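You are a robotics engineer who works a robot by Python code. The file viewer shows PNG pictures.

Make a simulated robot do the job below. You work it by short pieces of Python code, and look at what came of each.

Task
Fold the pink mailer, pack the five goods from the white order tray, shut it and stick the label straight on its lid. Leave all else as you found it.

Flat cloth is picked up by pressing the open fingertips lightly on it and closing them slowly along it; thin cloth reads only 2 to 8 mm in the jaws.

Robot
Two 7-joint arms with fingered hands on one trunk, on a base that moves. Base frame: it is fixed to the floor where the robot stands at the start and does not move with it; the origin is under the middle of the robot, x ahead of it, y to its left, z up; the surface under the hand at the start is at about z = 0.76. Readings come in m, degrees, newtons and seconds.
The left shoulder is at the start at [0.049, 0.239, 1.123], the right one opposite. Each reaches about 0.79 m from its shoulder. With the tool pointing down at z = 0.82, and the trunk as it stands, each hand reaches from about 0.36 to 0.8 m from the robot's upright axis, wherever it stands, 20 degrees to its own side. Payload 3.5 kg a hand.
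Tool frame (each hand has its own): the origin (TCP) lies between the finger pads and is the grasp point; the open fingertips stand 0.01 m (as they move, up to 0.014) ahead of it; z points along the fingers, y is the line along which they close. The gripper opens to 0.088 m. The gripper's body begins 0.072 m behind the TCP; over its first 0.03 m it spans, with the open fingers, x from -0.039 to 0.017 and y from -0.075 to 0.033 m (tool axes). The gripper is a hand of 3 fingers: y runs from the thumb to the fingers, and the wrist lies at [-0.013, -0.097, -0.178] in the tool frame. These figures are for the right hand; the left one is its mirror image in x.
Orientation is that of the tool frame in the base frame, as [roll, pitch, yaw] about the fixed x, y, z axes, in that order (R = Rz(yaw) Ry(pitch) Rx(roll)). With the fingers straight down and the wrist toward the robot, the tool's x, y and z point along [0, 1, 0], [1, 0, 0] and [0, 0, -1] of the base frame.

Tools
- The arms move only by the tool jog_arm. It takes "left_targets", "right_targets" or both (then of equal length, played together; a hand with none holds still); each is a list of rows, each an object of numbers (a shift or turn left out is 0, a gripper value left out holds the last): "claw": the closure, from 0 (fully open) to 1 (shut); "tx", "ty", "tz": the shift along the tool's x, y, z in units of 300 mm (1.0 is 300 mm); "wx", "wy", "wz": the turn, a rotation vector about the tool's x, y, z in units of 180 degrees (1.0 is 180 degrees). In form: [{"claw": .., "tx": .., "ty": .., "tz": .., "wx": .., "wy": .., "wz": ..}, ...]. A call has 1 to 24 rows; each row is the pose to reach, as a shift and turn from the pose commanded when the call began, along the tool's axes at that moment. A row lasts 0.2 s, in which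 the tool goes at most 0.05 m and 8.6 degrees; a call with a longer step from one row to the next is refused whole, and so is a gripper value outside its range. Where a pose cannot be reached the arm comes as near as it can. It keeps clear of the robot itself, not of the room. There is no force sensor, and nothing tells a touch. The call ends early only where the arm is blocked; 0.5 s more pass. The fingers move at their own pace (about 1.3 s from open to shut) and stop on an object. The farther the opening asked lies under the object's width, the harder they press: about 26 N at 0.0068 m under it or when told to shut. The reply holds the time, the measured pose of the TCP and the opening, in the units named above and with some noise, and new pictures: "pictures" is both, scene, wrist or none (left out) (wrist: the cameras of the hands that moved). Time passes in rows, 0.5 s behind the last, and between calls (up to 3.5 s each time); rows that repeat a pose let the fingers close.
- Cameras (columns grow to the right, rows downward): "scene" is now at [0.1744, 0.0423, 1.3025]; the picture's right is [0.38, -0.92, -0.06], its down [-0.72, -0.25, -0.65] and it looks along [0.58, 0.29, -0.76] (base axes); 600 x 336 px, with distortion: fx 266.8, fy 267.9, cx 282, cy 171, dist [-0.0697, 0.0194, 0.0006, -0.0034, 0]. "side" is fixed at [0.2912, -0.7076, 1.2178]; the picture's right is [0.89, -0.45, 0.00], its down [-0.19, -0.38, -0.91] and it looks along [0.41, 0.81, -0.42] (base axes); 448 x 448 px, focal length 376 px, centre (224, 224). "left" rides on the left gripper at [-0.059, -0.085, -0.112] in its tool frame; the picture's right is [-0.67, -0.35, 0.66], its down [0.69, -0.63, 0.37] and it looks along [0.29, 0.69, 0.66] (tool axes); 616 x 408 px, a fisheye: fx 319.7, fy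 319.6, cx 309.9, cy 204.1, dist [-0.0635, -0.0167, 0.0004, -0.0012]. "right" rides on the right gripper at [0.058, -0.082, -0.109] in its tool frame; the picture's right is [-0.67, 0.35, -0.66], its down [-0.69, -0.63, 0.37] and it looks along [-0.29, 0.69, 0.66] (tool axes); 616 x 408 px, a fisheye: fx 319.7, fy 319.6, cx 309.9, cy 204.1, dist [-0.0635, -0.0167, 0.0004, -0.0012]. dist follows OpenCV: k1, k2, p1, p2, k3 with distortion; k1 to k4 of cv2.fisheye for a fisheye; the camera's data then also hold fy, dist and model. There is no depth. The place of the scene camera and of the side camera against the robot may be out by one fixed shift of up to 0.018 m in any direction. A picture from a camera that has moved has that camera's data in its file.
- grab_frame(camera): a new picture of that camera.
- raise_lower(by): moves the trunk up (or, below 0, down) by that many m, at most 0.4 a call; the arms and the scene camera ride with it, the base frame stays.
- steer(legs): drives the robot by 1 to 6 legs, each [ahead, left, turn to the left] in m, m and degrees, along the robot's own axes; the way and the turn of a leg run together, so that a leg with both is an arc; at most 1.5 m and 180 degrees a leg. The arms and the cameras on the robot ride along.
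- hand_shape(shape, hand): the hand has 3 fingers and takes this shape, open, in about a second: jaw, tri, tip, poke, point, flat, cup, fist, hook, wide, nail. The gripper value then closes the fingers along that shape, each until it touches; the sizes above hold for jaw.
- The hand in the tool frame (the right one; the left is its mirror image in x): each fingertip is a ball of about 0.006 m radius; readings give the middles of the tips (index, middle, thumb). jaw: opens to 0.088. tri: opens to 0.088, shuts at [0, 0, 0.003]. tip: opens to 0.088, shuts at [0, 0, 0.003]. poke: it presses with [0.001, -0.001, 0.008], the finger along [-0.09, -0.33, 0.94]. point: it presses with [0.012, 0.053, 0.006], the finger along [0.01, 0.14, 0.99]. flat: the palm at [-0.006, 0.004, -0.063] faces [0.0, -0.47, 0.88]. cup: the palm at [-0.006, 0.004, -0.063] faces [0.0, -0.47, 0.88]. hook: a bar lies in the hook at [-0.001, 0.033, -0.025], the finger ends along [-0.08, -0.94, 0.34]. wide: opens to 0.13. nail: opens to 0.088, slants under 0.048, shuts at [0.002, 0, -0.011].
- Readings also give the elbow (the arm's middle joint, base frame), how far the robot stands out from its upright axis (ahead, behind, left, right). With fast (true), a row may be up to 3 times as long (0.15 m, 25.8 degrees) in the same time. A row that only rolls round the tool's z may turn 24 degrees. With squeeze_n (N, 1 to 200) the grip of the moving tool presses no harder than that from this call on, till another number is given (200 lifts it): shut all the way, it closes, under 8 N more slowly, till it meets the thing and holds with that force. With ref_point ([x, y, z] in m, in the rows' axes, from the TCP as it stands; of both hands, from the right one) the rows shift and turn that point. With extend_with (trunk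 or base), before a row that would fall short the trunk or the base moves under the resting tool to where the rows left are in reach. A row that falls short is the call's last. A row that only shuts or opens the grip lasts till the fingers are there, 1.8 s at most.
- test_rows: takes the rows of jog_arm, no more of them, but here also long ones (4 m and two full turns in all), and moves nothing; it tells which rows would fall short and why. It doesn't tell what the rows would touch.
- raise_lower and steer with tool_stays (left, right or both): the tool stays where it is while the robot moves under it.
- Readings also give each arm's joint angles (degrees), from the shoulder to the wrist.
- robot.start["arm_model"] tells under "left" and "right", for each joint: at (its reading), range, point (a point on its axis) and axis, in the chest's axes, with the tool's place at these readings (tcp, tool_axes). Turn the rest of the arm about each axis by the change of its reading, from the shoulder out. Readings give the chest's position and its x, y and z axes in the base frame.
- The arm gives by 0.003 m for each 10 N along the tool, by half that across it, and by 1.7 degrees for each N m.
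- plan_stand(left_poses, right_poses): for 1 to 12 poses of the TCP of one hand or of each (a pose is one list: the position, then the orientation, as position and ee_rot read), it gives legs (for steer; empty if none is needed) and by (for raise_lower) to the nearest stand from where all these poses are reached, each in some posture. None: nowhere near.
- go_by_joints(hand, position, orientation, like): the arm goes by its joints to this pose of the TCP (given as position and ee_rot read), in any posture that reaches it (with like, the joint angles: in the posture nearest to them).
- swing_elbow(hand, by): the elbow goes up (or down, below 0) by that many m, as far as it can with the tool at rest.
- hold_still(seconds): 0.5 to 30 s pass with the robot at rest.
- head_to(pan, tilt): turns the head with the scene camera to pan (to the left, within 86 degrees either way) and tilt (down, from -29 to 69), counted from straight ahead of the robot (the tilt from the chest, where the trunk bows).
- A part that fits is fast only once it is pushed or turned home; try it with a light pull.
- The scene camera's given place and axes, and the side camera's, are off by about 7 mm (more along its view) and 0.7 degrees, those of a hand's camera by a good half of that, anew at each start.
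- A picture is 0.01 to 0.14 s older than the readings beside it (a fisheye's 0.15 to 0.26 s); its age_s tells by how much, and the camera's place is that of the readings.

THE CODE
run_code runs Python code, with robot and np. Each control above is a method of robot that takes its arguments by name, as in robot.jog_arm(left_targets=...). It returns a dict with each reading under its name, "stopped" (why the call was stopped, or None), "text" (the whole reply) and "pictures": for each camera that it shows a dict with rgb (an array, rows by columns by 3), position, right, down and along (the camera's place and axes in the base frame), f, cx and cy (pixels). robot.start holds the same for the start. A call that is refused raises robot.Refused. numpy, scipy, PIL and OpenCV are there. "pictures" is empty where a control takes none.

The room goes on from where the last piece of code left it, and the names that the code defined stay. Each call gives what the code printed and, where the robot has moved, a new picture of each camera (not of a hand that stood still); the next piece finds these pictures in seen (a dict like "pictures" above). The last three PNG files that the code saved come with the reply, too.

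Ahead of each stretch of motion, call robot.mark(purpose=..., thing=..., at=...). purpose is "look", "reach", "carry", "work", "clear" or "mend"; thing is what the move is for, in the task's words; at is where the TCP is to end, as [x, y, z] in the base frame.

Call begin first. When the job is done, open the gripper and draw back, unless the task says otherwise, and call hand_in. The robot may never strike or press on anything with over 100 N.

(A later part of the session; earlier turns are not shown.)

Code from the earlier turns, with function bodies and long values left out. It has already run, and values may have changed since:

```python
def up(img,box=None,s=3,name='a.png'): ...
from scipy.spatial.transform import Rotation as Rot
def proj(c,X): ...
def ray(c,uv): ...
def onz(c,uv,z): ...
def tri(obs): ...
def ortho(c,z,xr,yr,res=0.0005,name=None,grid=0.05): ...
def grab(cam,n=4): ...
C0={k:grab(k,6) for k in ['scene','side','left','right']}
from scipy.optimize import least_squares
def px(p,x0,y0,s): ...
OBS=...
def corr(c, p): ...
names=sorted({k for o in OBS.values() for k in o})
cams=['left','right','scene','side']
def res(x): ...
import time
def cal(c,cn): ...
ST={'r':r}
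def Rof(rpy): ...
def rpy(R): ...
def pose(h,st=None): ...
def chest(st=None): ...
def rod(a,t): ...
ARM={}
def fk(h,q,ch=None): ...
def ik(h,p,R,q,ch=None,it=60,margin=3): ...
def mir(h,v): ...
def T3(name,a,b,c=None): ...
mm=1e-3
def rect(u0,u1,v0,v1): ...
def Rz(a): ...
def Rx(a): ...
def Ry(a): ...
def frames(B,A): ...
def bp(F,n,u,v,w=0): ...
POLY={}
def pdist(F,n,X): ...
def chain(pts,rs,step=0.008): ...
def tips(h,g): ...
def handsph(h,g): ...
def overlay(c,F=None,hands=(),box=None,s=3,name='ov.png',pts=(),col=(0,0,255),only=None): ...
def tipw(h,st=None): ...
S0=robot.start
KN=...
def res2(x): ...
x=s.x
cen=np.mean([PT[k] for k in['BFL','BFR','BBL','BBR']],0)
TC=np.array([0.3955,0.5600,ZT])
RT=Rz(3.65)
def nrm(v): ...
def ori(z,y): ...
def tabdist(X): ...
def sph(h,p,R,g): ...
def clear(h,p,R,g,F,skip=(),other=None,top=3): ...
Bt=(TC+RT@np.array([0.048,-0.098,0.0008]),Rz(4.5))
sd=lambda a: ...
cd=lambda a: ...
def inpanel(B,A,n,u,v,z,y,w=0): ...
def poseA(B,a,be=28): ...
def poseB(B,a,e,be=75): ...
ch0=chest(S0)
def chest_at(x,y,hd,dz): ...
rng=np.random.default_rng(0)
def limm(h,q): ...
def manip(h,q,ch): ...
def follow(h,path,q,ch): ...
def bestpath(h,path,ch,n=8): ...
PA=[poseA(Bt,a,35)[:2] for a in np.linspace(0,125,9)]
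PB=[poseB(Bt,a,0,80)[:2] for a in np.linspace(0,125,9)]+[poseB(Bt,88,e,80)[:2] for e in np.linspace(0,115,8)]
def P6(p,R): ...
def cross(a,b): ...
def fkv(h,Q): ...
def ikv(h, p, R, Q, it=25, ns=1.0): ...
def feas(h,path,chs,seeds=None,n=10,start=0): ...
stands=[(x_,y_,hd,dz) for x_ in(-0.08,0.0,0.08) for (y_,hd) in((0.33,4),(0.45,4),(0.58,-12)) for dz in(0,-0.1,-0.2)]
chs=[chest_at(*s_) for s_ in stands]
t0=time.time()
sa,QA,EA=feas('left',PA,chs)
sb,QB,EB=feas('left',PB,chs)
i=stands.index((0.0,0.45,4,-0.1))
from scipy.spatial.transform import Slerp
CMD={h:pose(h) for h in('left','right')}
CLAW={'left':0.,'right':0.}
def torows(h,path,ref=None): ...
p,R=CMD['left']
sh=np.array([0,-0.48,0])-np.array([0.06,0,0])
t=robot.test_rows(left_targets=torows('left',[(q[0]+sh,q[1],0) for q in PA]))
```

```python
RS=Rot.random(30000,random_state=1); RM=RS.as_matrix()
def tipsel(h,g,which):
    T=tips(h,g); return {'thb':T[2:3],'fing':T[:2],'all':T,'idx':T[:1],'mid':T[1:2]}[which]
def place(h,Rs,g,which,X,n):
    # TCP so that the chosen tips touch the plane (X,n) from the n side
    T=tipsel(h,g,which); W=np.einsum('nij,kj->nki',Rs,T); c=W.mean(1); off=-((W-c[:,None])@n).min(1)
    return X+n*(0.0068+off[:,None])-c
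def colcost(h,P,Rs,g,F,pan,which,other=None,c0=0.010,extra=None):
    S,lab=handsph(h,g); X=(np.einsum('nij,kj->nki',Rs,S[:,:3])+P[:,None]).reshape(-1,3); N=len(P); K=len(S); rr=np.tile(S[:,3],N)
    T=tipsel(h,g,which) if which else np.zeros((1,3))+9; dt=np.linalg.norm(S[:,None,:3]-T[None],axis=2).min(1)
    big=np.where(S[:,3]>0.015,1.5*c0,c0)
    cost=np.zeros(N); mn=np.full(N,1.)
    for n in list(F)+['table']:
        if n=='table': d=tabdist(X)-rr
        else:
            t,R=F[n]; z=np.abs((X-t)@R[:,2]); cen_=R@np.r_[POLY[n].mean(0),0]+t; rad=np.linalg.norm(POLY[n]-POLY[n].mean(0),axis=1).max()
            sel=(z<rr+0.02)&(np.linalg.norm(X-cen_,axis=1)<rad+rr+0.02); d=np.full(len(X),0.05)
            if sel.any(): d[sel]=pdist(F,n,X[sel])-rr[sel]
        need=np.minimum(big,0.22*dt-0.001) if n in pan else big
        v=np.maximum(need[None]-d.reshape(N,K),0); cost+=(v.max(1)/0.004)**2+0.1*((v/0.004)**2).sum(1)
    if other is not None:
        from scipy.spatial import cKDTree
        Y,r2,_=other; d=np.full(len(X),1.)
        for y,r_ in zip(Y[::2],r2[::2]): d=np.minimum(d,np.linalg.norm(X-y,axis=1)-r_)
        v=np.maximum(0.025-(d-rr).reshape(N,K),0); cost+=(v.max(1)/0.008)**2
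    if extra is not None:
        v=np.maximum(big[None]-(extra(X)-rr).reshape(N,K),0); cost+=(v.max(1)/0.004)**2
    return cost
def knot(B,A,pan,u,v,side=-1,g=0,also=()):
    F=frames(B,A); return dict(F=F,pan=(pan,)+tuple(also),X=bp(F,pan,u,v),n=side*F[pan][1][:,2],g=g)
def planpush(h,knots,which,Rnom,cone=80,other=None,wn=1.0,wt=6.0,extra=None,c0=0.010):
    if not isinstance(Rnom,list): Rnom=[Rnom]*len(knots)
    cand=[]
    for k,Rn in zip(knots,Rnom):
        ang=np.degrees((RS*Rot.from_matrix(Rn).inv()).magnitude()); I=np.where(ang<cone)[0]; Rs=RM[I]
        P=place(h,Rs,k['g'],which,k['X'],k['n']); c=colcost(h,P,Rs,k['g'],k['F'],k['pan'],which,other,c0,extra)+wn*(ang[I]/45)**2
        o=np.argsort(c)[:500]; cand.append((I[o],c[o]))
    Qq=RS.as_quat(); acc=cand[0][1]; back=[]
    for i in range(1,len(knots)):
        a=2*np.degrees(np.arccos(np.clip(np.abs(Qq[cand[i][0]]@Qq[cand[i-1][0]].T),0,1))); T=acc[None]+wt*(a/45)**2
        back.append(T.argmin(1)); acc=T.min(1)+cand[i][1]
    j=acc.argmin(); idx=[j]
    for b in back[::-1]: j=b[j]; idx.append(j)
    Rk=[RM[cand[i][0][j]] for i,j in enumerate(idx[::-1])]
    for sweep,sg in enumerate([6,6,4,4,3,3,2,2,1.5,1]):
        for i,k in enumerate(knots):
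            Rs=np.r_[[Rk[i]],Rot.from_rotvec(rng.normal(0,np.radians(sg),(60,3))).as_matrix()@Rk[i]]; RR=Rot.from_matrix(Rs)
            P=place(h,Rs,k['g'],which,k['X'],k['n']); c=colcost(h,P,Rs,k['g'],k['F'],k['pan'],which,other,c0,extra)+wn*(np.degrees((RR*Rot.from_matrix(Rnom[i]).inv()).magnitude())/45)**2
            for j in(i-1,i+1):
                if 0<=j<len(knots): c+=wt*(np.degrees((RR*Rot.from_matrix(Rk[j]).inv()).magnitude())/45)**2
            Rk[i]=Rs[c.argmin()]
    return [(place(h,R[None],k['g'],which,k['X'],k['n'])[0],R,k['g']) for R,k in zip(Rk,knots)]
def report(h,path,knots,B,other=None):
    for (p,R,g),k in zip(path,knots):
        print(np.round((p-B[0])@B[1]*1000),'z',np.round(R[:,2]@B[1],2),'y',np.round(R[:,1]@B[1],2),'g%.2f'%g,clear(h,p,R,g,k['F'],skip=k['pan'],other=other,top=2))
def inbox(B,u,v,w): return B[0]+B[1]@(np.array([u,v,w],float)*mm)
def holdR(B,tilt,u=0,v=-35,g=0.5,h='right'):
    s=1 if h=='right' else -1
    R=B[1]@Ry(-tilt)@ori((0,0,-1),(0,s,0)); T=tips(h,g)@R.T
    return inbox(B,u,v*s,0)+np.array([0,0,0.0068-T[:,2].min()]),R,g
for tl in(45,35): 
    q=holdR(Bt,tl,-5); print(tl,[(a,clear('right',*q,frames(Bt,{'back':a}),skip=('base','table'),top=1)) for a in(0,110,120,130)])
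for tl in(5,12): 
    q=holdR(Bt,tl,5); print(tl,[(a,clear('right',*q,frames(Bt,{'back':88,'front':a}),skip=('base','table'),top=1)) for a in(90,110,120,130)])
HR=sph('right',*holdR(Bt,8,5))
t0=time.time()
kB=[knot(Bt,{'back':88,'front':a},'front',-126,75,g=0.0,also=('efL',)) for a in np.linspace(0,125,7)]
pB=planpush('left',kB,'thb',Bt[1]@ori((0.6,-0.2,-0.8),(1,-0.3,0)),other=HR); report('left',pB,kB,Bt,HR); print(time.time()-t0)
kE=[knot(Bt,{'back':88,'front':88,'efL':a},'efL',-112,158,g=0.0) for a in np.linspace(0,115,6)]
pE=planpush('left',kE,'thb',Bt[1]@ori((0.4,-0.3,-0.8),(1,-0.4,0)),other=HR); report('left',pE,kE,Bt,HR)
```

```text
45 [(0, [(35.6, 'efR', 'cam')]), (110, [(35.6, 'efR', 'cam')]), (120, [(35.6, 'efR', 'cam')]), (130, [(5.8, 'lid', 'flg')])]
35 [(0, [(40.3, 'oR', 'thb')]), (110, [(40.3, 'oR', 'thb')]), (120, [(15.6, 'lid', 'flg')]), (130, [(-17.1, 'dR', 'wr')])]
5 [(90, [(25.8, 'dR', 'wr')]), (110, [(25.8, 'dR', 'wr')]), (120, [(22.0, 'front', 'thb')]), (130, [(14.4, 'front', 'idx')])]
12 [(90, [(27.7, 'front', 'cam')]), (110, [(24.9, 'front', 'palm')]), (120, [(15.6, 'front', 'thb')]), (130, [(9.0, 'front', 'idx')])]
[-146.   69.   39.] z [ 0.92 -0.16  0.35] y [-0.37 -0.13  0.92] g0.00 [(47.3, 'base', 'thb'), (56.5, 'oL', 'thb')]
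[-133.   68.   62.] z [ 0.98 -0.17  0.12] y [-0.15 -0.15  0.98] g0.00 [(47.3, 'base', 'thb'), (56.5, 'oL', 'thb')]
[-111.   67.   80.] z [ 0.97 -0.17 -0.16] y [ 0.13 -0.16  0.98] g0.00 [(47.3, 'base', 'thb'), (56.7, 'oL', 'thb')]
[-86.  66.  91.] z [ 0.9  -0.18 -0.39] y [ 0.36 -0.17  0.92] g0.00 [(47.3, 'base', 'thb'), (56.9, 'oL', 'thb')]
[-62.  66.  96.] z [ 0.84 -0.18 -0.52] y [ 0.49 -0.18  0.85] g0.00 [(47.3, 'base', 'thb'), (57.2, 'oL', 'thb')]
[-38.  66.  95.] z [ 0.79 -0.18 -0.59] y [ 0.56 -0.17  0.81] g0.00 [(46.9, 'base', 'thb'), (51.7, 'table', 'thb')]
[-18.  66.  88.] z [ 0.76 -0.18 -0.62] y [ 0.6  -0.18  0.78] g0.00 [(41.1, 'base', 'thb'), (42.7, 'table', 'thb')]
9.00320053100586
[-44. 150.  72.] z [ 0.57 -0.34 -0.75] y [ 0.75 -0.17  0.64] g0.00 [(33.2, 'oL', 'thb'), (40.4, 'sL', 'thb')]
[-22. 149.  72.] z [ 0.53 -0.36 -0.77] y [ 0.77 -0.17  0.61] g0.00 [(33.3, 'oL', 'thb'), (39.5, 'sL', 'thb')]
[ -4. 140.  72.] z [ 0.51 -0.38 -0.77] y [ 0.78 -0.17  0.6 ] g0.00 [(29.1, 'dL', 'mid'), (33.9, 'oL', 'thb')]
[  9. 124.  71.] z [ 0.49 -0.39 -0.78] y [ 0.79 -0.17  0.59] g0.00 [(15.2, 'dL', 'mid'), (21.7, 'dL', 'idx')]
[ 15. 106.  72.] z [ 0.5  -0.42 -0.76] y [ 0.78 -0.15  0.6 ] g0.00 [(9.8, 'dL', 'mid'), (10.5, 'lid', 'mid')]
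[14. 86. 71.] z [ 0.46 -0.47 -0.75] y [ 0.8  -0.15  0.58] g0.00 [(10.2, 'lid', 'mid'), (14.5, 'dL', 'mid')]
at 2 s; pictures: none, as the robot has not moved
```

```python
Rn=Bt[1]@ori((0.55,-0.4,-0.7),(1,0,0))
kB=[knot(Bt,{'back':88,'front':a},'front',-129,75,g=0.55,also=('efL',)) for a in np.linspace(0,125,7)]
pB=planpush('left',kB,'thb',Rn,other=HR,wn=3); print('front thb'); report('left',pB,kB,Bt,HR)
kB2=[knot(Bt,{'back':88,'front':a},'front',-129,75,g=1,also=('efL',)) for a in np.linspace(0,125,7)]
pB2=planpush('left',kB2,'all',Rn,other=HR,wn=3); print('front shut'); report('left',pB2,kB2,Bt,HR)
kE=[knot(Bt,{'back':88,'front':88,'efL':a},'efL',-112,160,g=1) for a in np.linspace(0,115,6)]
pE=planpush('left',kE,'all',Rn,other=HR,wn=3); print('ef'); report('left',pE,kE,Bt,HR)
Rn2=Bt[1]@ori((0.1,-0.6,-0.75),(1,-0.5,0))
kG=[knot(Bt,{'back':88,'front':88,'efL':80,'ebL':a},'ebL',108,162,g=1) for a in np.linspace(0,115,6)]
pG=planpush('left',kG,'all',Rn2,other=HR,wn=3); print('eb'); report('left',pG,kG,Bt,HR)
A4={'back':88,'front':88,'efL':89,'ebL':89}
kD=[knot(Bt,{**A4,'oL':a},'iL',-30,238,g=1,also=('oL','sL')) for a in np.linspace(0,90,5)]+[knot(Bt,{**A4,'oL':90,'sL':a/2,'iL':a/2},'iL',-10,232,g=1,also=('sL','oL')) for a in np.linspace(22,180,8)]
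pD=planpush('left',kD,'all',Rn2,other=HR,wn=3); print('side'); report('left',pD,kD,Bt,HR)
kD2=[dict(k,g=0.) for k in kD]
pD2=planpush('left',kD2,'fing',Bt[1]@ori((0.1,-0.4,-0.9),(0.3,-1,0)),other=HR,wn=3,cone=100); print('side fing'); report('left',pD2,kD2,Bt,HR)
```

```text
front thb
[-127.   90.   16.] z [ 0.95 -0.28 -0.15] y [0.28 0.5  0.82] g0.55 [(42.7, 'oL', 'mid'), (43.5, 'base', 'mid')]
[-122.   89.   36.] z [ 0.9  -0.32 -0.29] y [0.42 0.46 0.78] g0.55 [(46.2, 'efL', 'palm'), (48.3, 'front', 'palm')]
[-108.   88.   54.] z [ 0.8  -0.36 -0.47] y [0.59 0.39 0.7 ] g0.55 [(46.4, 'efL', 'palm'), (48.5, 'front', 'palm')]
[-90.  86.  67.] z [ 0.7  -0.39 -0.6 ] y [0.72 0.34 0.61] g0.55 [(47.5, 'efL', 'palm'), (49.3, 'front', 'palm')]
[-69.  85.  74.] z [ 0.63 -0.4  -0.66] y [0.77 0.3  0.56] g0.55 [(49.8, 'efL', 'palm'), (50.3, 'base', 'thb')]
[-48.  85.  75.] z [ 0.6  -0.41 -0.69] y [0.8  0.29 0.53] g0.55 [(49.8, 'base', 'thb'), (52.6, 'efL', 'palm')]
[-28.  85.  68.] z [ 0.59 -0.41 -0.7 ] y [0.81 0.29 0.51] g0.55 [(43.5, 'base', 'thb'), (45.1, 'table', 'thb')]
front shut
[-132.   74.  -10.] z [ 0.7  -0.23 -0.67] y [0.71 0.29 0.64] g1.00 [(39.1, 'front', 'palm'), (39.8, 'efL', 'palm')]
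[-133.   74.   10.] z [ 0.69 -0.14 -0.71] y [0.71 0.3  0.63] g1.00 [(41.5, 'front', 'palm'), (43.1, 'efL', 'palm')]
[-127.   73.   28.] z [ 0.88 -0.03 -0.48] y [0.41 0.58 0.71] g1.00 [(51.2, 'base', 'mid'), (51.3, 'front', 'palm')]
[-113.   73.   46.] z [ 0.83 -0.12 -0.55] y [0.5  0.59 0.64] g1.00 [(50.1, 'base', 'mid'), (50.6, 'base', 'thb')]
[-93.  74.  56.] z [ 0.78 -0.17 -0.6 ] y [0.59 0.53 0.61] g1.00 [(48.4, 'base', 'thb'), (49.5, 'base', 'mid')]
[-70.  74.  59.] z [ 0.72 -0.23 -0.65] y [0.67 0.45 0.59] g1.00 [(45.9, 'base', 'thb'), (49.2, 'base', 'mid')]
[-51.  74.  54.] z [ 0.68 -0.29 -0.67] y [0.72 0.4  0.56] g1.00 [(40.8, 'base', 'thb'), (42.9, 'table', 'thb')]
ef
[-88. 159.  41.] z [ 0.66 -0.34 -0.66] y [0.73 0.5  0.47] g1.00 [(31.3, 'oL', 'mid'), (33.3, 'oL', 'thb')]
[-67. 160.  42.] z [ 0.61 -0.39 -0.69] y [0.79 0.39 0.48] g1.00 [(29.8, 'oL', 'thb'), (31.0, 'oL', 'mid')]
[-48. 153.  43.] z [ 0.57 -0.42 -0.7 ] y [0.82 0.33 0.47] g1.00 [(30.5, 'oL', 'thb'), (31.7, 'oL', 'mid')]
[-33. 138.  43.] z [ 0.52 -0.46 -0.72] y [0.85 0.29 0.44] g1.00 [(31.3, 'oL', 'thb'), (31.5, 'front', 'thb')]
[-24. 117.  44.] z [ 0.46 -0.51 -0.72] y [0.89 0.24 0.39] g1.00 [(18.5, 'front', 'thb'), (32.0, 'oL', 'mid')]
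[-24.  98.  44.] z [ 0.34 -0.6  -0.72] y [0.94 0.16 0.31] g1.00 [(11.7, 'front', 'thb'), (31.2, 'base', 'mid')]
eb
[ 87. 164.  38.] z [-0.25 -0.69 -0.68] y [ 0.87 -0.47  0.16] g1.00 [(28.6, 'oL', 'thb'), (30.8, 'oL', 'mid')]
[ 63. 165.  39.] z [-0.09 -0.67 -0.74] y [ 0.9  -0.36  0.22] g1.00 [(25.2, 'oL', 'mid'), (28.0, 'oL', 'thb')]
[ 41. 155.  39.] z [-0.   -0.65 -0.76] y [ 0.92 -0.3   0.25] g1.00 [(25.7, 'dL', 'idx'), (26.5, 'oL', 'mid')]
[ 25. 140.  40.] z [ 0.03 -0.62 -0.78] y [ 0.93 -0.27  0.26] g1.00 [(25.7, 'dL', 'idx'), (27.2, 'oL', 'mid')]
[ 17. 120.  40.] z [ 0.02 -0.61 -0.79] y [ 0.94 -0.25  0.22] g1.00 [(11.2, 'efL', 'thb'), (24.4, 'efL', 'idx')]
[17. 98. 40.] z [-0.04 -0.6  -0.8 ] y [ 0.96 -0.24  0.13] g1.00 [(9.0, 'efL', 'thb'), (15.3, 'back', 'mid')]
side
[-33. 240. -12.] z [ 0.23 -0.85 -0.48] y [0.91 0.   0.42] g1.00 [(41.6, 'iL', 'palm'), (83.3, 'iL', 'flg')]
[-33. 236.  38.] z [ 0.2  -0.91 -0.35] y [0.93 0.07 0.36] g1.00 [(45.9, 'iL', 'palm'), (89.8, 'iL', 'flg')]
[-32. 212.  83.] z [ 0.15 -0.85 -0.51] y [ 0.94 -0.04  0.35] g1.00 [(49.3, 'iL', 'palm'), (93.5, 'efL', 'idx')]
[-32. 173. 116.] z [ 0.13 -0.75 -0.65] y [ 0.93 -0.14  0.34] g1.00 [(53.0, 'iL', 'palm'), (70.7, 'efL', 'thb')]
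[-32. 123. 131.] z [ 0.12 -0.69 -0.71] y [ 0.93 -0.19  0.33] g1.00 [(55.2, 'efL', 'thb'), (55.6, 'efL', 'mid')]
[-12. 102. 125.] z [ 0.12 -0.65 -0.75] y [ 0.92 -0.21  0.32] g1.00 [(50.2, 'efL', 'thb'), (51.3, 'dL', 'mid')]
[-12.  82. 117.] z [ 0.11 -0.63 -0.77] y [ 0.92 -0.22  0.31] g1.00 [(48.7, 'efL', 'thb'), (50.7, 'dL', 'mid')]
[-12.  68. 104.] z [ 0.1  -0.61 -0.79] y [ 0.93 -0.23  0.3 ] g1.00 [(46.7, 'efL', 'thb'), (49.5, 'efL', 'mid')]
[-12.  60.  87.] z [ 0.11 -0.58 -0.81] y [ 0.93 -0.24  0.29] g1.00 [(40.9, 'efL', 'thb'), (46.1, 'efL', 'mid')]
[-12.  59.  69.] z [ 0.12 -0.52 -0.84] y [ 0.93 -0.24  0.28] g1.00 [(32.5, 'efL', 'thb'), (39.2, 'ebL', 'mid')]
[-12.  63.  52.] z [ 0.13 -0.42 -0.9 ] y [ 0.94 -0.24  0.24] g1.00 [(22.4, 'efL', 'thb'), (29.5, 'iL', 'palm')]
[-12.  73.  37.] z [ 0.13 -0.18 -0.97] y [ 0.96 -0.23  0.17] g1.00 [(16.8, 'efL', 'thb'), (20.4, 'ebL', 'mid')]
[-12.  88.  27.] z [ 0.13  0.17 -0.98] y [ 0.97 -0.23  0.09] g1.00 [(6.7, 'efL', 'mid'), (9.1, 'ebL', 'mid')]
side fing
[-55. 277. -27.] z [-0.03 -0.49 -0.87] y [ 0.47 -0.78  0.42] g0.00 [(45.7, 'iL', 'palm'), (102.2, 'sL', 'palm')]
[-58. 261.  11.] z [-0.05 -0.77 -0.63] y [ 0.53 -0.55  0.64] g0.00 [(48.0, 'iL', 'palm'), (114.6, 'sL', 'palm')]
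[-56. 240.  57.] z [ 0.01 -0.68 -0.73] y [ 0.49 -0.64  0.6 ] g0.00 [(50.8, 'iL', 'palm'), (92.0, 'efL', 'idx')]
[-51. 205.  92.] z [ 0.05 -0.55 -0.84] y [ 0.38 -0.76  0.52] g0.00 [(54.6, 'iL', 'palm'), (69.1, 'efL', 'idx')]
[-48. 159. 107.] z [ 0.07 -0.48 -0.88] y [ 0.32 -0.82  0.47] g0.00 [(56.5, 'efL', 'mid'), (57.1, 'efL', 'idx')]
[-27. 141. 102.] z [ 0.09 -0.44 -0.89] y [ 0.3  -0.85  0.44] g0.00 [(53.2, 'efL', 'idx'), (56.4, 'efL', 'mid')]
[-26. 123.  96.] z [ 0.09 -0.41 -0.91] y [ 0.28 -0.86  0.42] g0.00 [(51.0, 'efL', 'thb'), (52.4, 'efL', 'idx')]
[-26. 110.  82.] z [ 0.09 -0.4  -0.91] y [ 0.28 -0.87  0.41] g0.00 [(37.2, 'efL', 'thb'), (49.3, 'front', 'thb')]
[-26. 103.  66.] z [ 0.1  -0.36 -0.93] y [ 0.29 -0.88  0.37] g0.00 [(29.6, 'efL', 'thb'), (42.3, 'front', 'thb')]
[-27. 104.  50.] z [ 0.11 -0.3  -0.95] y [ 0.29 -0.9   0.32] g0.00 [(28.1, 'efL', 'thb'), (35.1, 'iL', 'palm')]
[-28. 111.  37.] z [ 0.12 -0.2  -0.97] y [ 0.31 -0.92  0.23] g0.00 [(23.1, 'iL', 'palm'), (23.1, 'sL', 'palm')]
[-30. 123.  34.] z [ 0.1   0.01 -0.99] y [ 0.37 -0.93  0.03] g0.00 [(17.1, 'efL', 'idx'), (17.8, 'iL', 'palm')]
[-33. 135.  40.] z [ 0.09  0.35 -0.93] y [ 0.42 -0.86 -0.28] g0.00 [(6.9, 'efL', 'mid'), (10.4, 'ebL', 'mid')]
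at 2 s; pictures: none, as the robot has not moved
```

```python
PA=[poseA(Bt,a,28)[:2] for a in np.linspace(0,120,7)]
B0=(np.array([cen[0],cen[1],0.7593]),Rz(5.58))
PR=[holdR(B0,10,0)[:2],holdR(Bt,10,0)[:2],holdR(Bt,40,0)[:2]]
stands=[(x_,y_,hd,dz) for x_ in(-0.03,0.02,0.07) for (y_,hd) in((0.36,4),(0.45,4),(0.52,-4),(0.58,-12)) for dz in(0,0.07)]
chs=[chest_at(*s_) for s_ in stands]
out=[feas('left',[q[:2] for q in P_],chs)[0].max(1) for P_ in(PA,pB,pB2,pE,pG,pD)]+[feas('right',PR,chs)[0].max(1)]
for i,s_ in enumerate(stands): print(s_,[int(o[i]) for o in out])
```

```text
(-0.03, 0.36, 4, 0) [-75, 11, 15, 12, 40, 20, 40]
(-0.03, 0.36, 4, 0.07) [-100, 16, 29, 27, 35, 29, 44]
(-0.03, 0.45, 4, 0) [-52, 3, 23, 14, 36, 15, 32]
(-0.03, 0.45, 4, 0.07) [-84, 25, 24, 28, 45, 24, 42]
(-0.03, 0.52, -4, 0) [-17, 17, 20, 14, 29, 9, 35]
(-0.03, 0.52, -4, 0.07) [-50, 23, 18, 28, 41, 18, 26]
(-0.03, 0.58, -12, 0) [28, 20, 14, 16, 25, 5, -538]
(-0.03, 0.58, -12, 0.07) [-25, 19, 13, 30, 37, 15, -34]
(0.02, 0.36, 4, 0) [-26, 5, 10, 8, 29, 12, 31]
(0.02, 0.36, 4, 0.07) [-60, 19, 24, 23, 40, 21, 42]
(0.02, 0.45, 4, 0) [-7, 9, 17, 9, 26, 6, 23]
(0.02, 0.45, 4, 0.07) [-41, 23, 26, 24, 37, 16, 33]
(0.02, 0.52, -4, 0) [34, 13, 19, 10, 20, -2, 26]
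(0.02, 0.52, -4, 0.07) [-44, 23, 18, 25, 32, 11, 36]
(0.02, 0.58, -12, 0) [29, 17, 13, 13, 17, -28, 31]
(0.02, 0.58, -12, 0.07) [34, 18, 11, 26, 29, 9, 28]
(0.07, 0.36, 4, 0) [30, 2, 7, 6, 21, 4, 24]
(0.07, 0.36, 4, 0.07) [-18, 16, 22, 21, 32, 14, 35]
(0.07, 0.45, 4, 0) [32, 7, 14, 6, 17, -25, 15]
(0.07, 0.45, 4, 0.07) [9, 19, 27, 20, 29, 9, 27]
(0.07, 0.52, -4, 0) [26, 10, 20, 7, 12, -77, 17]
(0.07, 0.52, -4, 0.07) [34, 23, 19, 21, 25, 5, 28]
(0.07, 0.58, -12, 0) [22, 15, 12, 9, 10, -105, 22]
(0.07, 0.58, -12, 0.07) [35, 16, 10, 23, 22, 3, 32]
at 2 s; pictures: none, as the robot has not moved
```

```python
from scipy.interpolate import PchipInterpolator, CubicSpline
def angd(Ra,Rb): return np.degrees(Rot.from_matrix(Ra.T@Rb).magnitude())
def sync(hs=('left','right')):
    for h in hs: CMD[h]=pose(h)
def dense(way,v=0.04,w=7.5,start=None,smooth=True):
    # way: list of (p,R,g) or (p,R,g,v); returns timed function data
    W=[start]+list(way); T=[0]
    for a,b in zip(W[:-1],W[1:]):
        vv=b[3] if len(b)>3 else v; ww=w*min(1,max(0.45,vv/0.02))
        T.append(T[-1]+max(np.linalg.norm(b[0]-a[0])/vv,angd(a[1],b[1])/ww,abs(b[2]-a[2])/0.2,1e-3))
    T=np.array(T); P_=np.array([a[0] for a in W])
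    fp=PchipInterpolator(T,P_) if smooth and len(W)>2 else (lambda t:np.stack([np.interp(t,T,P_[:,i]) for i in range(3)],-1))
    fr=Slerp(T,Rot.from_matrix([a[1] for a in W])); G=[a[2] for a in W]
    def samp(n):
        ts=np.linspace(0,T[-1],n+1)[1:]; ts[-1]=T[-1]
        return [(p,R,float(g)) for p,R,g in zip(fp(ts),fr(ts).as_matrix(),np.interp(ts,T,G))]
    n=max(1,int(np.ceil(T[-1]-1e-6)))
    while True:
        s_=[start[:3]]+samp(n)
        if all(np.linalg.norm(b[0]-a[0])<0.049 and angd(a[1],b[1])<8.4 for a,b in zip(s_[:-1],s_[1:])): break
        n+=1
    return samp,n
def cur(h): return (*CMD[h],CLAW[h])
def rowsfor(left=None,right=None,v=0.04,w=7.5,smooth=True,same=True):
    D={h:dense(way,v,w,cur(h),smooth) for h,way in(('left',left),('right',right)) if way}
    n=max(d[1] for d in D.values()); out={}
    for h,d in D.items():
        s_=d[0](n if same else d[1]); out[h]=s_+[s_[-1]]*(n-len(s_))
    return out
def test(rows):
    n=len(next(iter(rows.values()))); I=np.unique(np.linspace(0,n-1,min(n,24)).round().astype(int))
    t=robot.test_rows(**{h+'_targets':torows(h,[s_[i] for i in I]) for h,s_ in rows.items()})
    return '\n'.join(l for l in t['text'].split('\n') if 'fingertips at the last' not in l)
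def show(hs=('left','right')):
    r=ST['r']
    for h in hs:
        p,R=pose(h); print(h,'p',np.round(p,4),'dp mm',np.round((p-CMD[h][0])*1000,1),'dR %.1f'%angd(R,CMD[h][1]),'w',r[h+'_gripper_width'],'q',r[h+'_joint angles'])
    print('t',r['t'],'chest',r['chest position'],r['stopped'])
def run(rows,check=True,**kw):
    if check:
        t=test(rows)
        if 'every row is in reach' not in t: print('NOT RUN:',t); return False
    n=len(next(iter(rows.values()))); k=int(np.ceil(n/24)); cuts=np.linspace(0,n,k+1).round().astype(int)
    for a,b in zip(cuts[:-1],cuts[1:]):
        r=robot.jog_arm(**{h+'_targets':torows(h,s_[a:b]) for h,s_ in rows.items()},**kw); ST['r']=r
        for h,s_ in rows.items(): CMD[h]=s_[b-1][:2]; CLAW[h]=s_[b-1][2]
        if r['stopped']:
            print('STOPPED',r['stopped']); print(r['text'][:600]); show(rows.keys()); sync(rows.keys()); return False
    show(rows.keys()); return True
def mark(purpose,thing,at): robot.mark(purpose=purpose,thing=thing,at=[float(a) for a in at])
mark('reach','pink mailer',[0.51,0.49,0.976])
robot.head_to(pan=-8,tilt=48)
r=robot.steer(legs=[[0.038,0.505,-2]]); ST['r']=r; sync(); print(r['text'])
```

```text
t: 5.8
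left_position: [0.3726, 0.9606, 0.9785]
left_ee_rot: [-179.9, 0.2, 88.0]
left_gripper_width: 0.0873
left_shape: jaw
left_fingertips: [[-0.0048, 0.0482, 0.0016], [0.0086, 0.0494, 0.0036], [0.0, -0.0506, 0.001]]
left_joint angles: [-41.7, 68.2, 62.4, 132.5, 106.4, -81.9, 38.7]
left_elbow: [-0.0023, 1.0231, 1.085]
right_position: [0.5308, 0.4912, 0.9764]
right_ee_rot: [-179.9, 0.1, 87.8]
right_gripper_width: 0.0876
right_shape: jaw
right_fingertips: [[0.0053, 0.0493, 0.0019], [-0.0089, 0.0505, 0.0027], [0.0, -0.0497, 0.0007]]
right_joint angles: [135.5, 36.5, -114.5, 112.4, -122.2, 65.9, -88.1]
right_elbow: [0.3667, 0.2507, 1.319]
trunk travel left (down, up): [-0.2, 0.255]
robot x, y, heading: [0.0477, 0.4995, -1.8]
stands out: [0.549, 0.23, 0.581, 0.307]
chest position: [0.0705, 0.5075, 1.1219]
chest axes: [[0.9842, -0.034, -0.1735], [0.0336, 0.9994, -0.0052], [0.1736, -0.0007, 0.9848]]
head pan, tilt: [-8.1, 48.1]
at 6 s; pictures: scene, right, left, side
```

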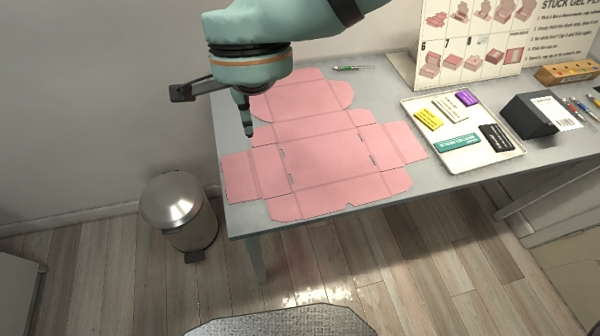

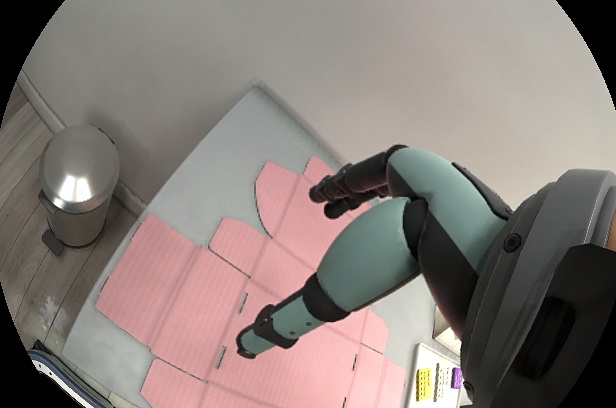

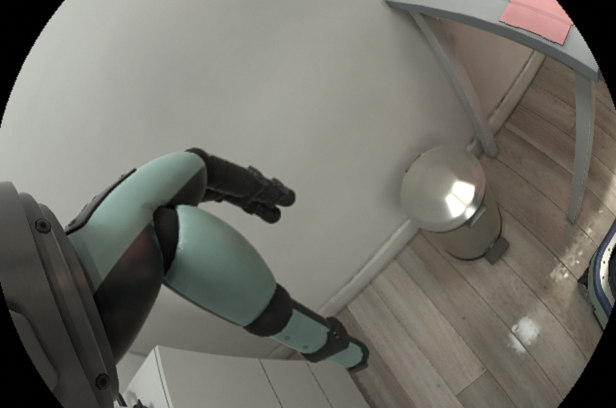

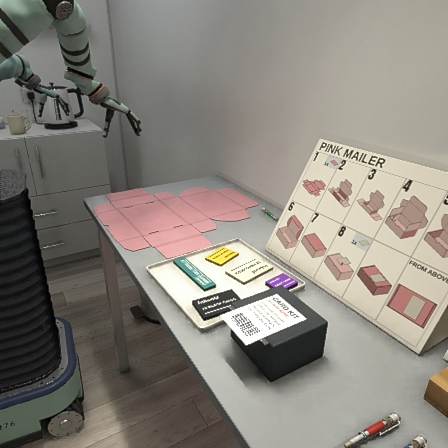

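```python
def look(*cs,n=4): 
    return {cn:cal(grab(cn,n),cn) for cn in cs}
C1={cn:grab(cn,8) for cn in cams}; K={cn:cal(C1[cn],cn) for cn in cams}; S1=ST['r']
B0=(np.array([cen[0],cen[1],0.7603]),Rz(5.58)); F0=frames(B0,{})
overlay(K['scene'],F0,(),(200,50,460,250),6,'o1.png',pts=list(tipw('right'))+[TC,TC+RT@np.array([0.2,0,0]),TC+RT@np.array([0,-0.3,0])])
overlay(K['right'],F0,(),(50,70,450,408),3.5,'o2.png',pts=list(tipw('right'))+[TC,TC+RT@np.array([0.2,0,0]),TC+RT@np.array([0.4,0,0])]);
```

```text
at 6 s; pictures: o1.png, o2.png
```

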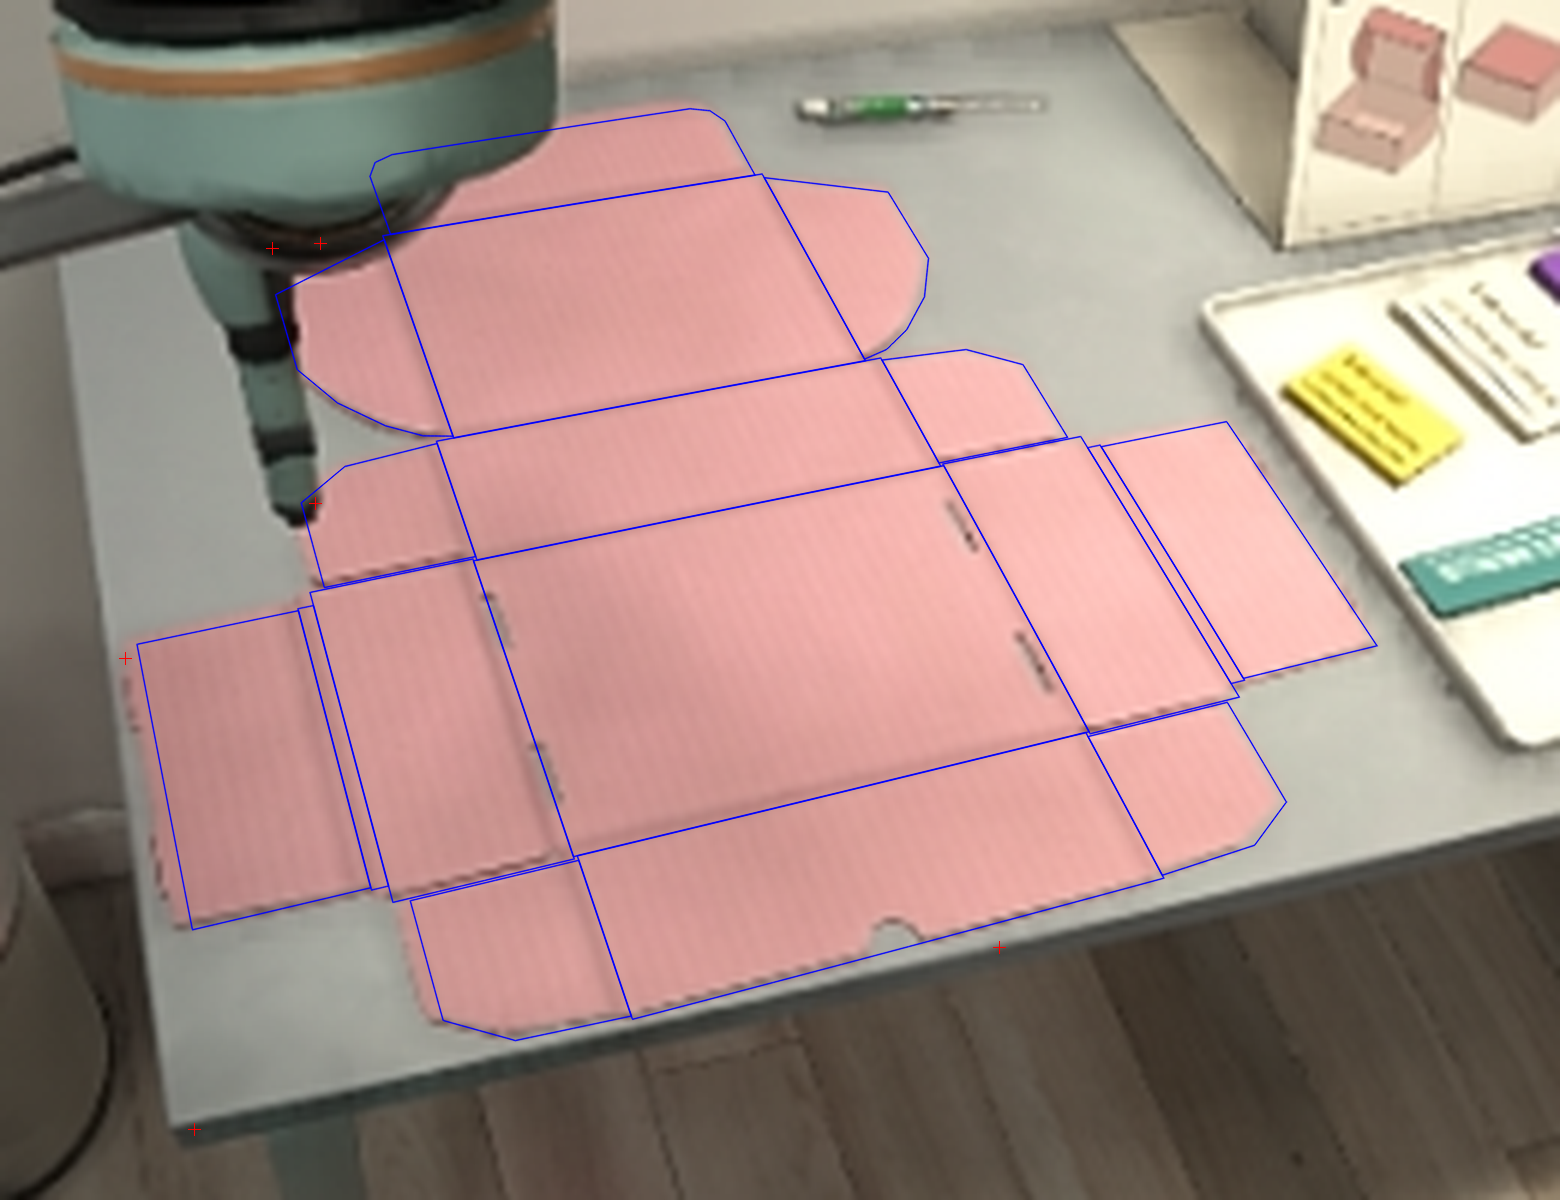

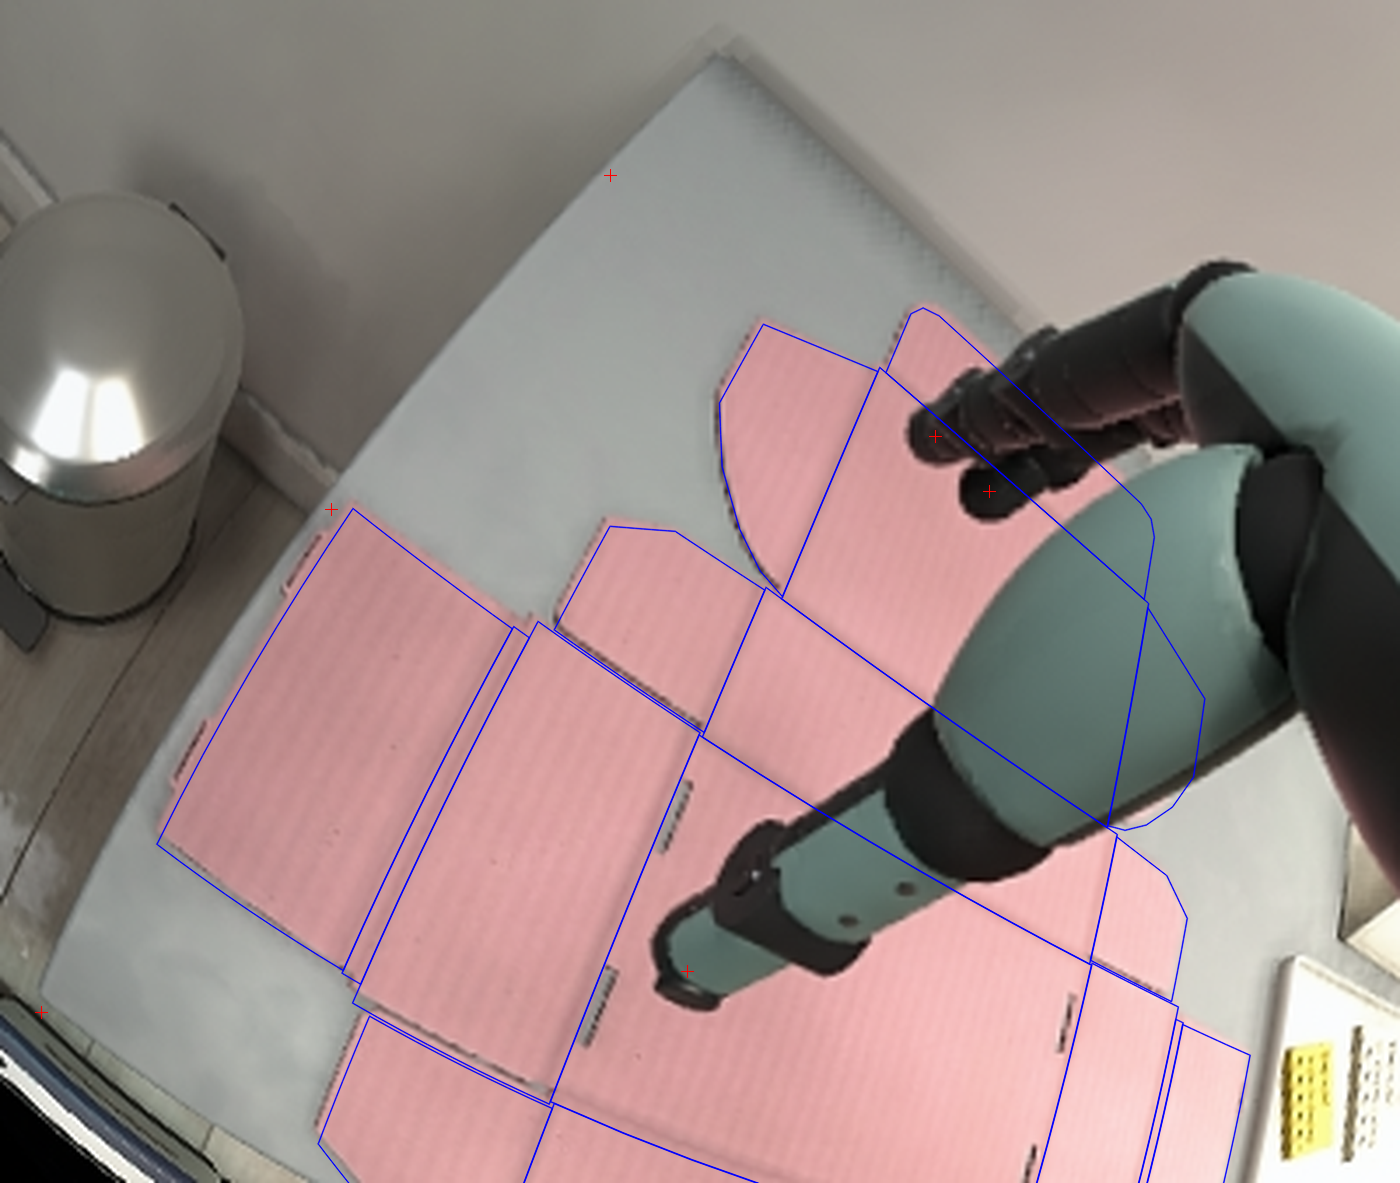

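```python
VIEWS=[(cn,C0[cn],OBS[cn]) for cn in cams]
VIEWS.append(('right',C1['right'],{k:px(v,50,70,3.5) for k,v in dict(BBL=(697,728),BFL=(550,1093),HL=(778,594),IBL=(350,497),IFL=(160,836),EBL=(607,516),DFL=(763,317),DNL=(714,399),LL=(878,368),BBR=(1094,960),EBR=(1190,917),IBR=(1251,1055),OFL=(355,992),EFL=(313,1131)).items()}))
VIEWS.append(('scene',C1['scene'],{k:px(v,200,50,6) for k,v in dict(BFL=(560,852),BBL=(465,556),BFR=(1086,730),BBR=(938,461),IFL=(180,928),IBL=(122,641),IFR=(1376,648),IBR=(1226,419),FTL=(623,1013),FTR=(1160,877),EFL=(430,1022),EFR=(1285,801),HR=(862,357),HL=(445,433),DFR=(888,190),LR=(760,173),EBR=(1022,362)).items()}))
KN.append(('scene',C1['scene'],tipw('right',S1)[2],px((295,503),200,50,6),0.7))
def corr2(c,cn,x):
    i=cams.index(cn); c=corr(c,x[6*i:6*i+6])
    if cn in('scene','side'): c['position']=c['position']+x[24:27]
    return c
def res3(x):
    r=[]
    for i,cn in enumerate(cams):
        sp,sr=(np.array([0.003,0.003,0.005]),0.35) if i<2 else (np.array([0.005,0.005,0.008]),0.5)
        r+=list(x[6*i:6*i+3]/sp)+list(x[6*i+3:6*i+6]/np.radians(sr))
    r+=list(x[24:27]/0.008)
    for cn,c,o in VIEWS:
        J=np.array([names.index(n) for n in o]); X=np.c_[x[28+2*J],x[29+2*J],np.full(len(J),x[27])]
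        r+=list(((proj(corr2(c,cn,x),X)-np.array(list(o.values())))/0.6).ravel())
    for cn,c,X,uv,sg in KN: r+=list((proj(corr2(c,cn,x),X)[0]-uv)/sg)
    return np.array(r)
xx=np.r_[x[:24],0,0,0,x[24:]]
s=least_squares(res3,xx,x_scale=0.01); xx=s.x; cov=np.linalg.inv(s.jac.T@s.jac)
print('z',xx[27],np.sqrt(cov[27,27]),'cost',s.cost,len(s.fun),'shift',xx[24:27],np.round(s.fun[-28:],1))
for i,cn in enumerate(cams): print(cn,np.round(xx[6*i:6*i+3]*1000,1),np.round(np.degrees(xx[6*i+3:6*i+6]),2))
def cal(c,cn): return corr2(c,cn,xx)
PT={n:xx[28+2*j:30+2*j] for j,n in enumerate(names)}
cen=np.mean([PT[k] for k in['BFL','BFR','BBL','BBR']],0)
d=(PT['IFL']-PT['IFR']); print(np.linalg.norm(d)); d/=np.linalg.norm(d); yaw=np.arctan2(-d[0],d[1]); print(cen,np.degrees(yaw))
R2=Rz(np.degrees(yaw))[:2,:2]
print({n:tuple(np.round((PT[n]-cen)@R2*1000,1).tolist()) for n in names})
K={cn:cal(C1[cn],cn) for cn in cams}; zt=xx[27]-0.0015
print(onz(K['right'],[px((40,988),50,70,3.5),px((722,52),50,70,3.5)],zt),onz(K['scene'],[px((170,1127),200,50,6),px((1559,812),200,50,6),px((58,235),200,50,6)],zt))
```

```text
z 0.7590058894840422 0.000667609294224794 cost 59.71224507213368 241 shift [-0.00410902 -0.00047308  0.00228485] [ 0.1 -1.2  0.2  0.3  1.3 -0.1  1.   0.1 -0.9 -0.7  0.  -0.4  0.2 -0.3
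 -0.7 -0.7  0.4 -0.  -1.5 -0.1 -1.3  0.1 -0.7  0.9 -0.6 -0.2  1.  -0.7]
left [ 3.1 -3.3  1.6] [-0.26  0.87  0.24]
right [ 6.1 -0.4 -9.9] [ 0.12 -0.53  0.29]
scene [-4.6  0.8 -6.4] [-0.29 -0.52  0.29]
side [-3.  -0.1 -5.9] [-0.12  0.21 -0.43]
0.5076080901194906
[0.56021739 0.30988252] 5.338064556942599
{'BBL': (72.5, 110.3), 'BBR': (72.6, -109.4), 'BFL': (-72.1, 109.7), 'BFR': (-72.9, -110.6), 'DFL': (250.6, 160.6), 'DFR': (250.2, -158.6), 'DNL': (197.3, 160.6), 'DNR': (201.2, -159.6), 'EBL': (121.8, 175.5), 'EBR': (120.9, -174.4), 'EFL': (-122.8, 174.3), 'EFR': (-123.0, -174.8), 'FTL': (-139.8, 107.4), 'FTR': (-140.6, -109.3), 'HL': (140.6, 101.6), 'HR': (141.4, -102.2), 'IBL': (65.7, 256.0), 'IBR': (64.2, -254.2), 'IFL': (-65.7, 253.3), 'IFR': (-65.7, -254.3), 'LL': (274.8, 99.8), 'LR': (276.7, -97.5), 'OFL': (-72.7, 179.7), 'OFR': (-73.1, -180.8)}
[[0.40130404 0.56445363 0.75750589]
 [0.91589176 0.59607757 0.75750589]] [[0.39731279 0.5653379  0.75750589]
 [0.43063275 0.01004341 0.75750589]
 [0.85220129 0.59095339 0.75750589]]
at 6 s; pictures: none, as the robot has not moved
```

```python
ZT=0.7575; TC=np.array([0.398,0.565,ZT]); RT=Rz(3.5); ZB=0.7583
B0=(np.array([cen[0],cen[1],ZB]),Rz(5.35))
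Bt=(TC+RT@np.array([0.048,-0.098,0.0008]),Rz(4.0)); print(Bt[0])
def holdpose(h,B,tilt,u,v,g,T=None,gap=0):
    s=1 if h=='right' else -1
    T=tips(h,g) if T is None else np.array(T)
    R=B[1]@Ry(-tilt)@ori((0,0,-1),(0,s,0))
    for i in range(3):
        W=T@R.T; f=W[:2][W[:2,2].argmin()]; d=f-W[2]; a=nrm(np.cross(d,[0,0,1.])); R=rod(a,-np.arcsin(d[2]/np.linalg.norm(d)))@R
    W=T@R.T
    return inbox(B,u,v,0)+np.array([0,0,0.0068+gap-W[:,2].min()]),R,g
q=holdpose('right',B0,38,0,-35,0.5,gap=0.010)
print(np.round(tips('right',0.5)@q[1].T+q[0],4))
mid=(q[0]+np.array([-0.01,0.01,0.06]),q[1],0.5)
rows=rowsfor(right=[mid,q+(0.025,)])
print(len(rows['right']))
mark('reach','pink mailer',q[0]); run(rows); print(ST['r']['right_fingertips'],tipw('right'))
```

```text
[0.45189323 0.47011312 0.7583    ]
[[0.5609 0.3029 0.7751]
 [0.5722 0.3039 0.7833]
 [0.5698 0.2473 0.7751]]
17
right p [0.564  0.272  0.7835] dp mm [ 0.5 -3.   1.9] dR 0.2 w 0.0438 q [76.2, 71.7, -102.1, 99.9, -164.8, -12.2, -164.0]
t 10.2 chest [0.0691, 0.5027, 1.125] None
[[0.0043, 0.0278, 0.0029], [-0.0094, 0.0278, 0.0031], [-0.0001, -0.0286, 0.0021]] [[0.5597003  0.29976366 0.78027016]
 [0.57064817 0.30031446 0.7884903 ]
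 [0.56808323 0.24381121 0.78016841]]
at 10 s; pictures: scene, right, side
```

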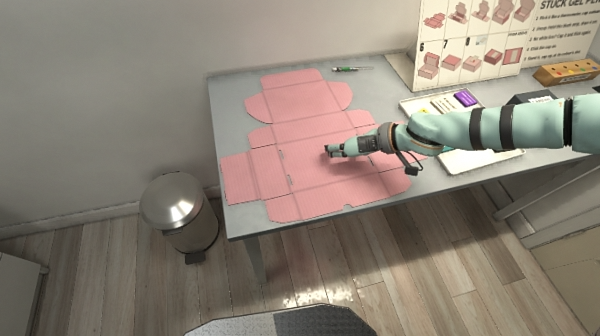

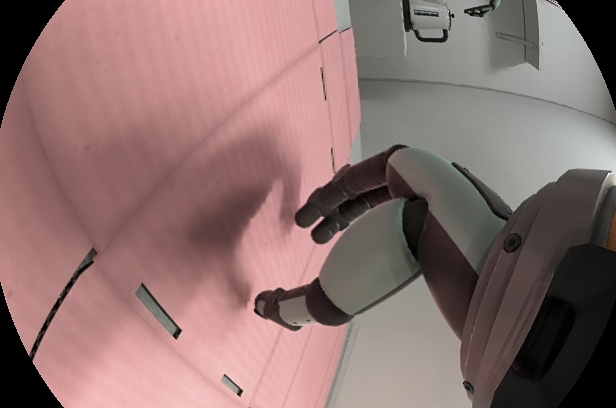

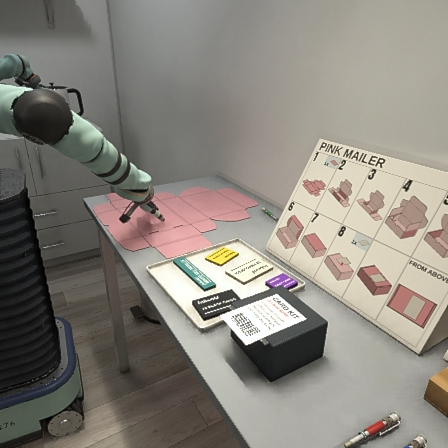

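```python
sync(); TRh=np.array(ST['r']['right_fingertips'])
q0=holdpose('right',B0,38,0,-35,0.5,TRh,-0.002); q1=holdpose('right',Bt,38,0,-35,0.5,TRh,-0.002); q2=holdpose('right',Bt,8,0,-35,0.5,TRh,-0.002)
print(test(rowsfor(right=[q0,q1,q2])))
def trace(h,way,q=None,ch=None,every=3):
    s_,n=dense(way,0.04,7.5,cur(h)); s_=s_(n); ch=ch or chest(); Q=np.array([q if q is not None else ST['r'][h+'_joint angles']],float)
    for i,(p,R,g) in enumerate(s_):
        Q,e,mg,ps=ikv(h,((p-ch[0])@ch[1])[None],(ch[1].T@R)[None],Q,it=10,ns=0.4)
        if i%every==0 or i==n-1: print(i,np.round(Q[0]),'err %.0f marg %.0f'%(e[0],mg[0]),'elbow',np.round(ch[1]@ps[0,3]+ch[0],2))
    return Q[0]
trace('right',[q0,q1,q2])
PAw=[poseA(Bt,a,28)[:2]+(0.9,) for a in np.linspace(0,120,7)]
pre=(PAw[0][0]-0.11*PAw[0][1][:,2],PAw[0][1],0.5)
print(test(rowsfor(left=[pre]+PAw)))
trace('left',[pre]+PAw)
```

```text
right hand would fall short: row 3, 4, 5, 6, 7, 8 (row 3: joint 5, 7 at its end (1 is at the shoulder); short by 0.035 m and 1.0 degrees; another posture of the arm reaches the last pose; with extend_with the robot looks for a place from which the rows are in reach)
0 [  73.   69. -100.   99. -163.  -10. -168.] err 0 marg 1 elbow [0.31 0.03 1.1 ]
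3 [  63.   63.  -88.  117. -163.   20. -171.] err 67 marg 1 elbow [0.31 0.04 1.05]
6 [  66.   56.  -90.  122. -163.   33. -171.] err 76 marg 1 elbow [0.33 0.07 1.04]
9 [  93.   49. -116.  113. -149.   12. -158.] err 0 marg 14 elbow [0.39 0.12 1.13]
10 [ 102.   44. -126.  109. -139.    0. -152.] err 0 marg 20 elbow [0.4  0.16 1.17]
left hand would fall short: row 5, 6, 7, 8, 9, 10, 11, 12, 13, 14, 15, 16, 17, 18, 19, 20, 21, 22, 23, 24 (row 5: joint 1, 5 at its end (1 is at the shoulder); short by 0.039 m and 9.0 degrees; another posture of the arm reaches the last pose; with extend_with the robot looks for a place from which the rows are in reach)
0 [-35.  78.  48. 123. 103. -78.  44.] err 0 marg 21 elbow [0.05 1.04 1.11]
3 [ 22.  91. -20. 100. 112. -75.  54.] err 0 marg 44 elbow [0.19 1.03 1.12]
6 [ 45.  68. -35.  73. 119. -96.  67.] err 0 marg 45 elbow [0.29 0.98 1.04]
9 [  57.   50.  -41.   43.  129. -108.   74.] err 0 marg 35 elbow [0.35 0.91 1.01]
12 [  71.   29.  -37.    3.  133. -120.   74.] err 43 marg 1 elbow [0.41 0.79 1.02]
15 [  59.   27.  -26.   24.  132. -119.  101.] err 0 marg 22 elbow [0.38 0.8  0.97]
18 [  43.   30.  -24.   62.  121. -103.  108.] err 0 marg 43 elbow [0.32 0.84 0.92]
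21 [ 34.  33. -19.  83. 104. -89.  99.] err 0 marg 56 elbow [0.28 0.87 0.9 ]
24 [ 23.  31. -15.  98.  87. -75.  86.] err 0 marg 46 elbow [0.23 0.88 0.87]
27 [ 13.  27. -12. 108.  73. -60.  67.] err 0 marg 36 elbow [0.17 0.87 0.85]
30 [  4.  25. -13. 111.  71. -37.  35.] err 0 marg 33 elbow [0.12 0.86 0.84]
33 [ -1.  22. -15. 106. 112. -23. -32.] err 0 marg 38 elbow [0.09 0.85 0.84]
at 10 s; pictures: scene, side
```

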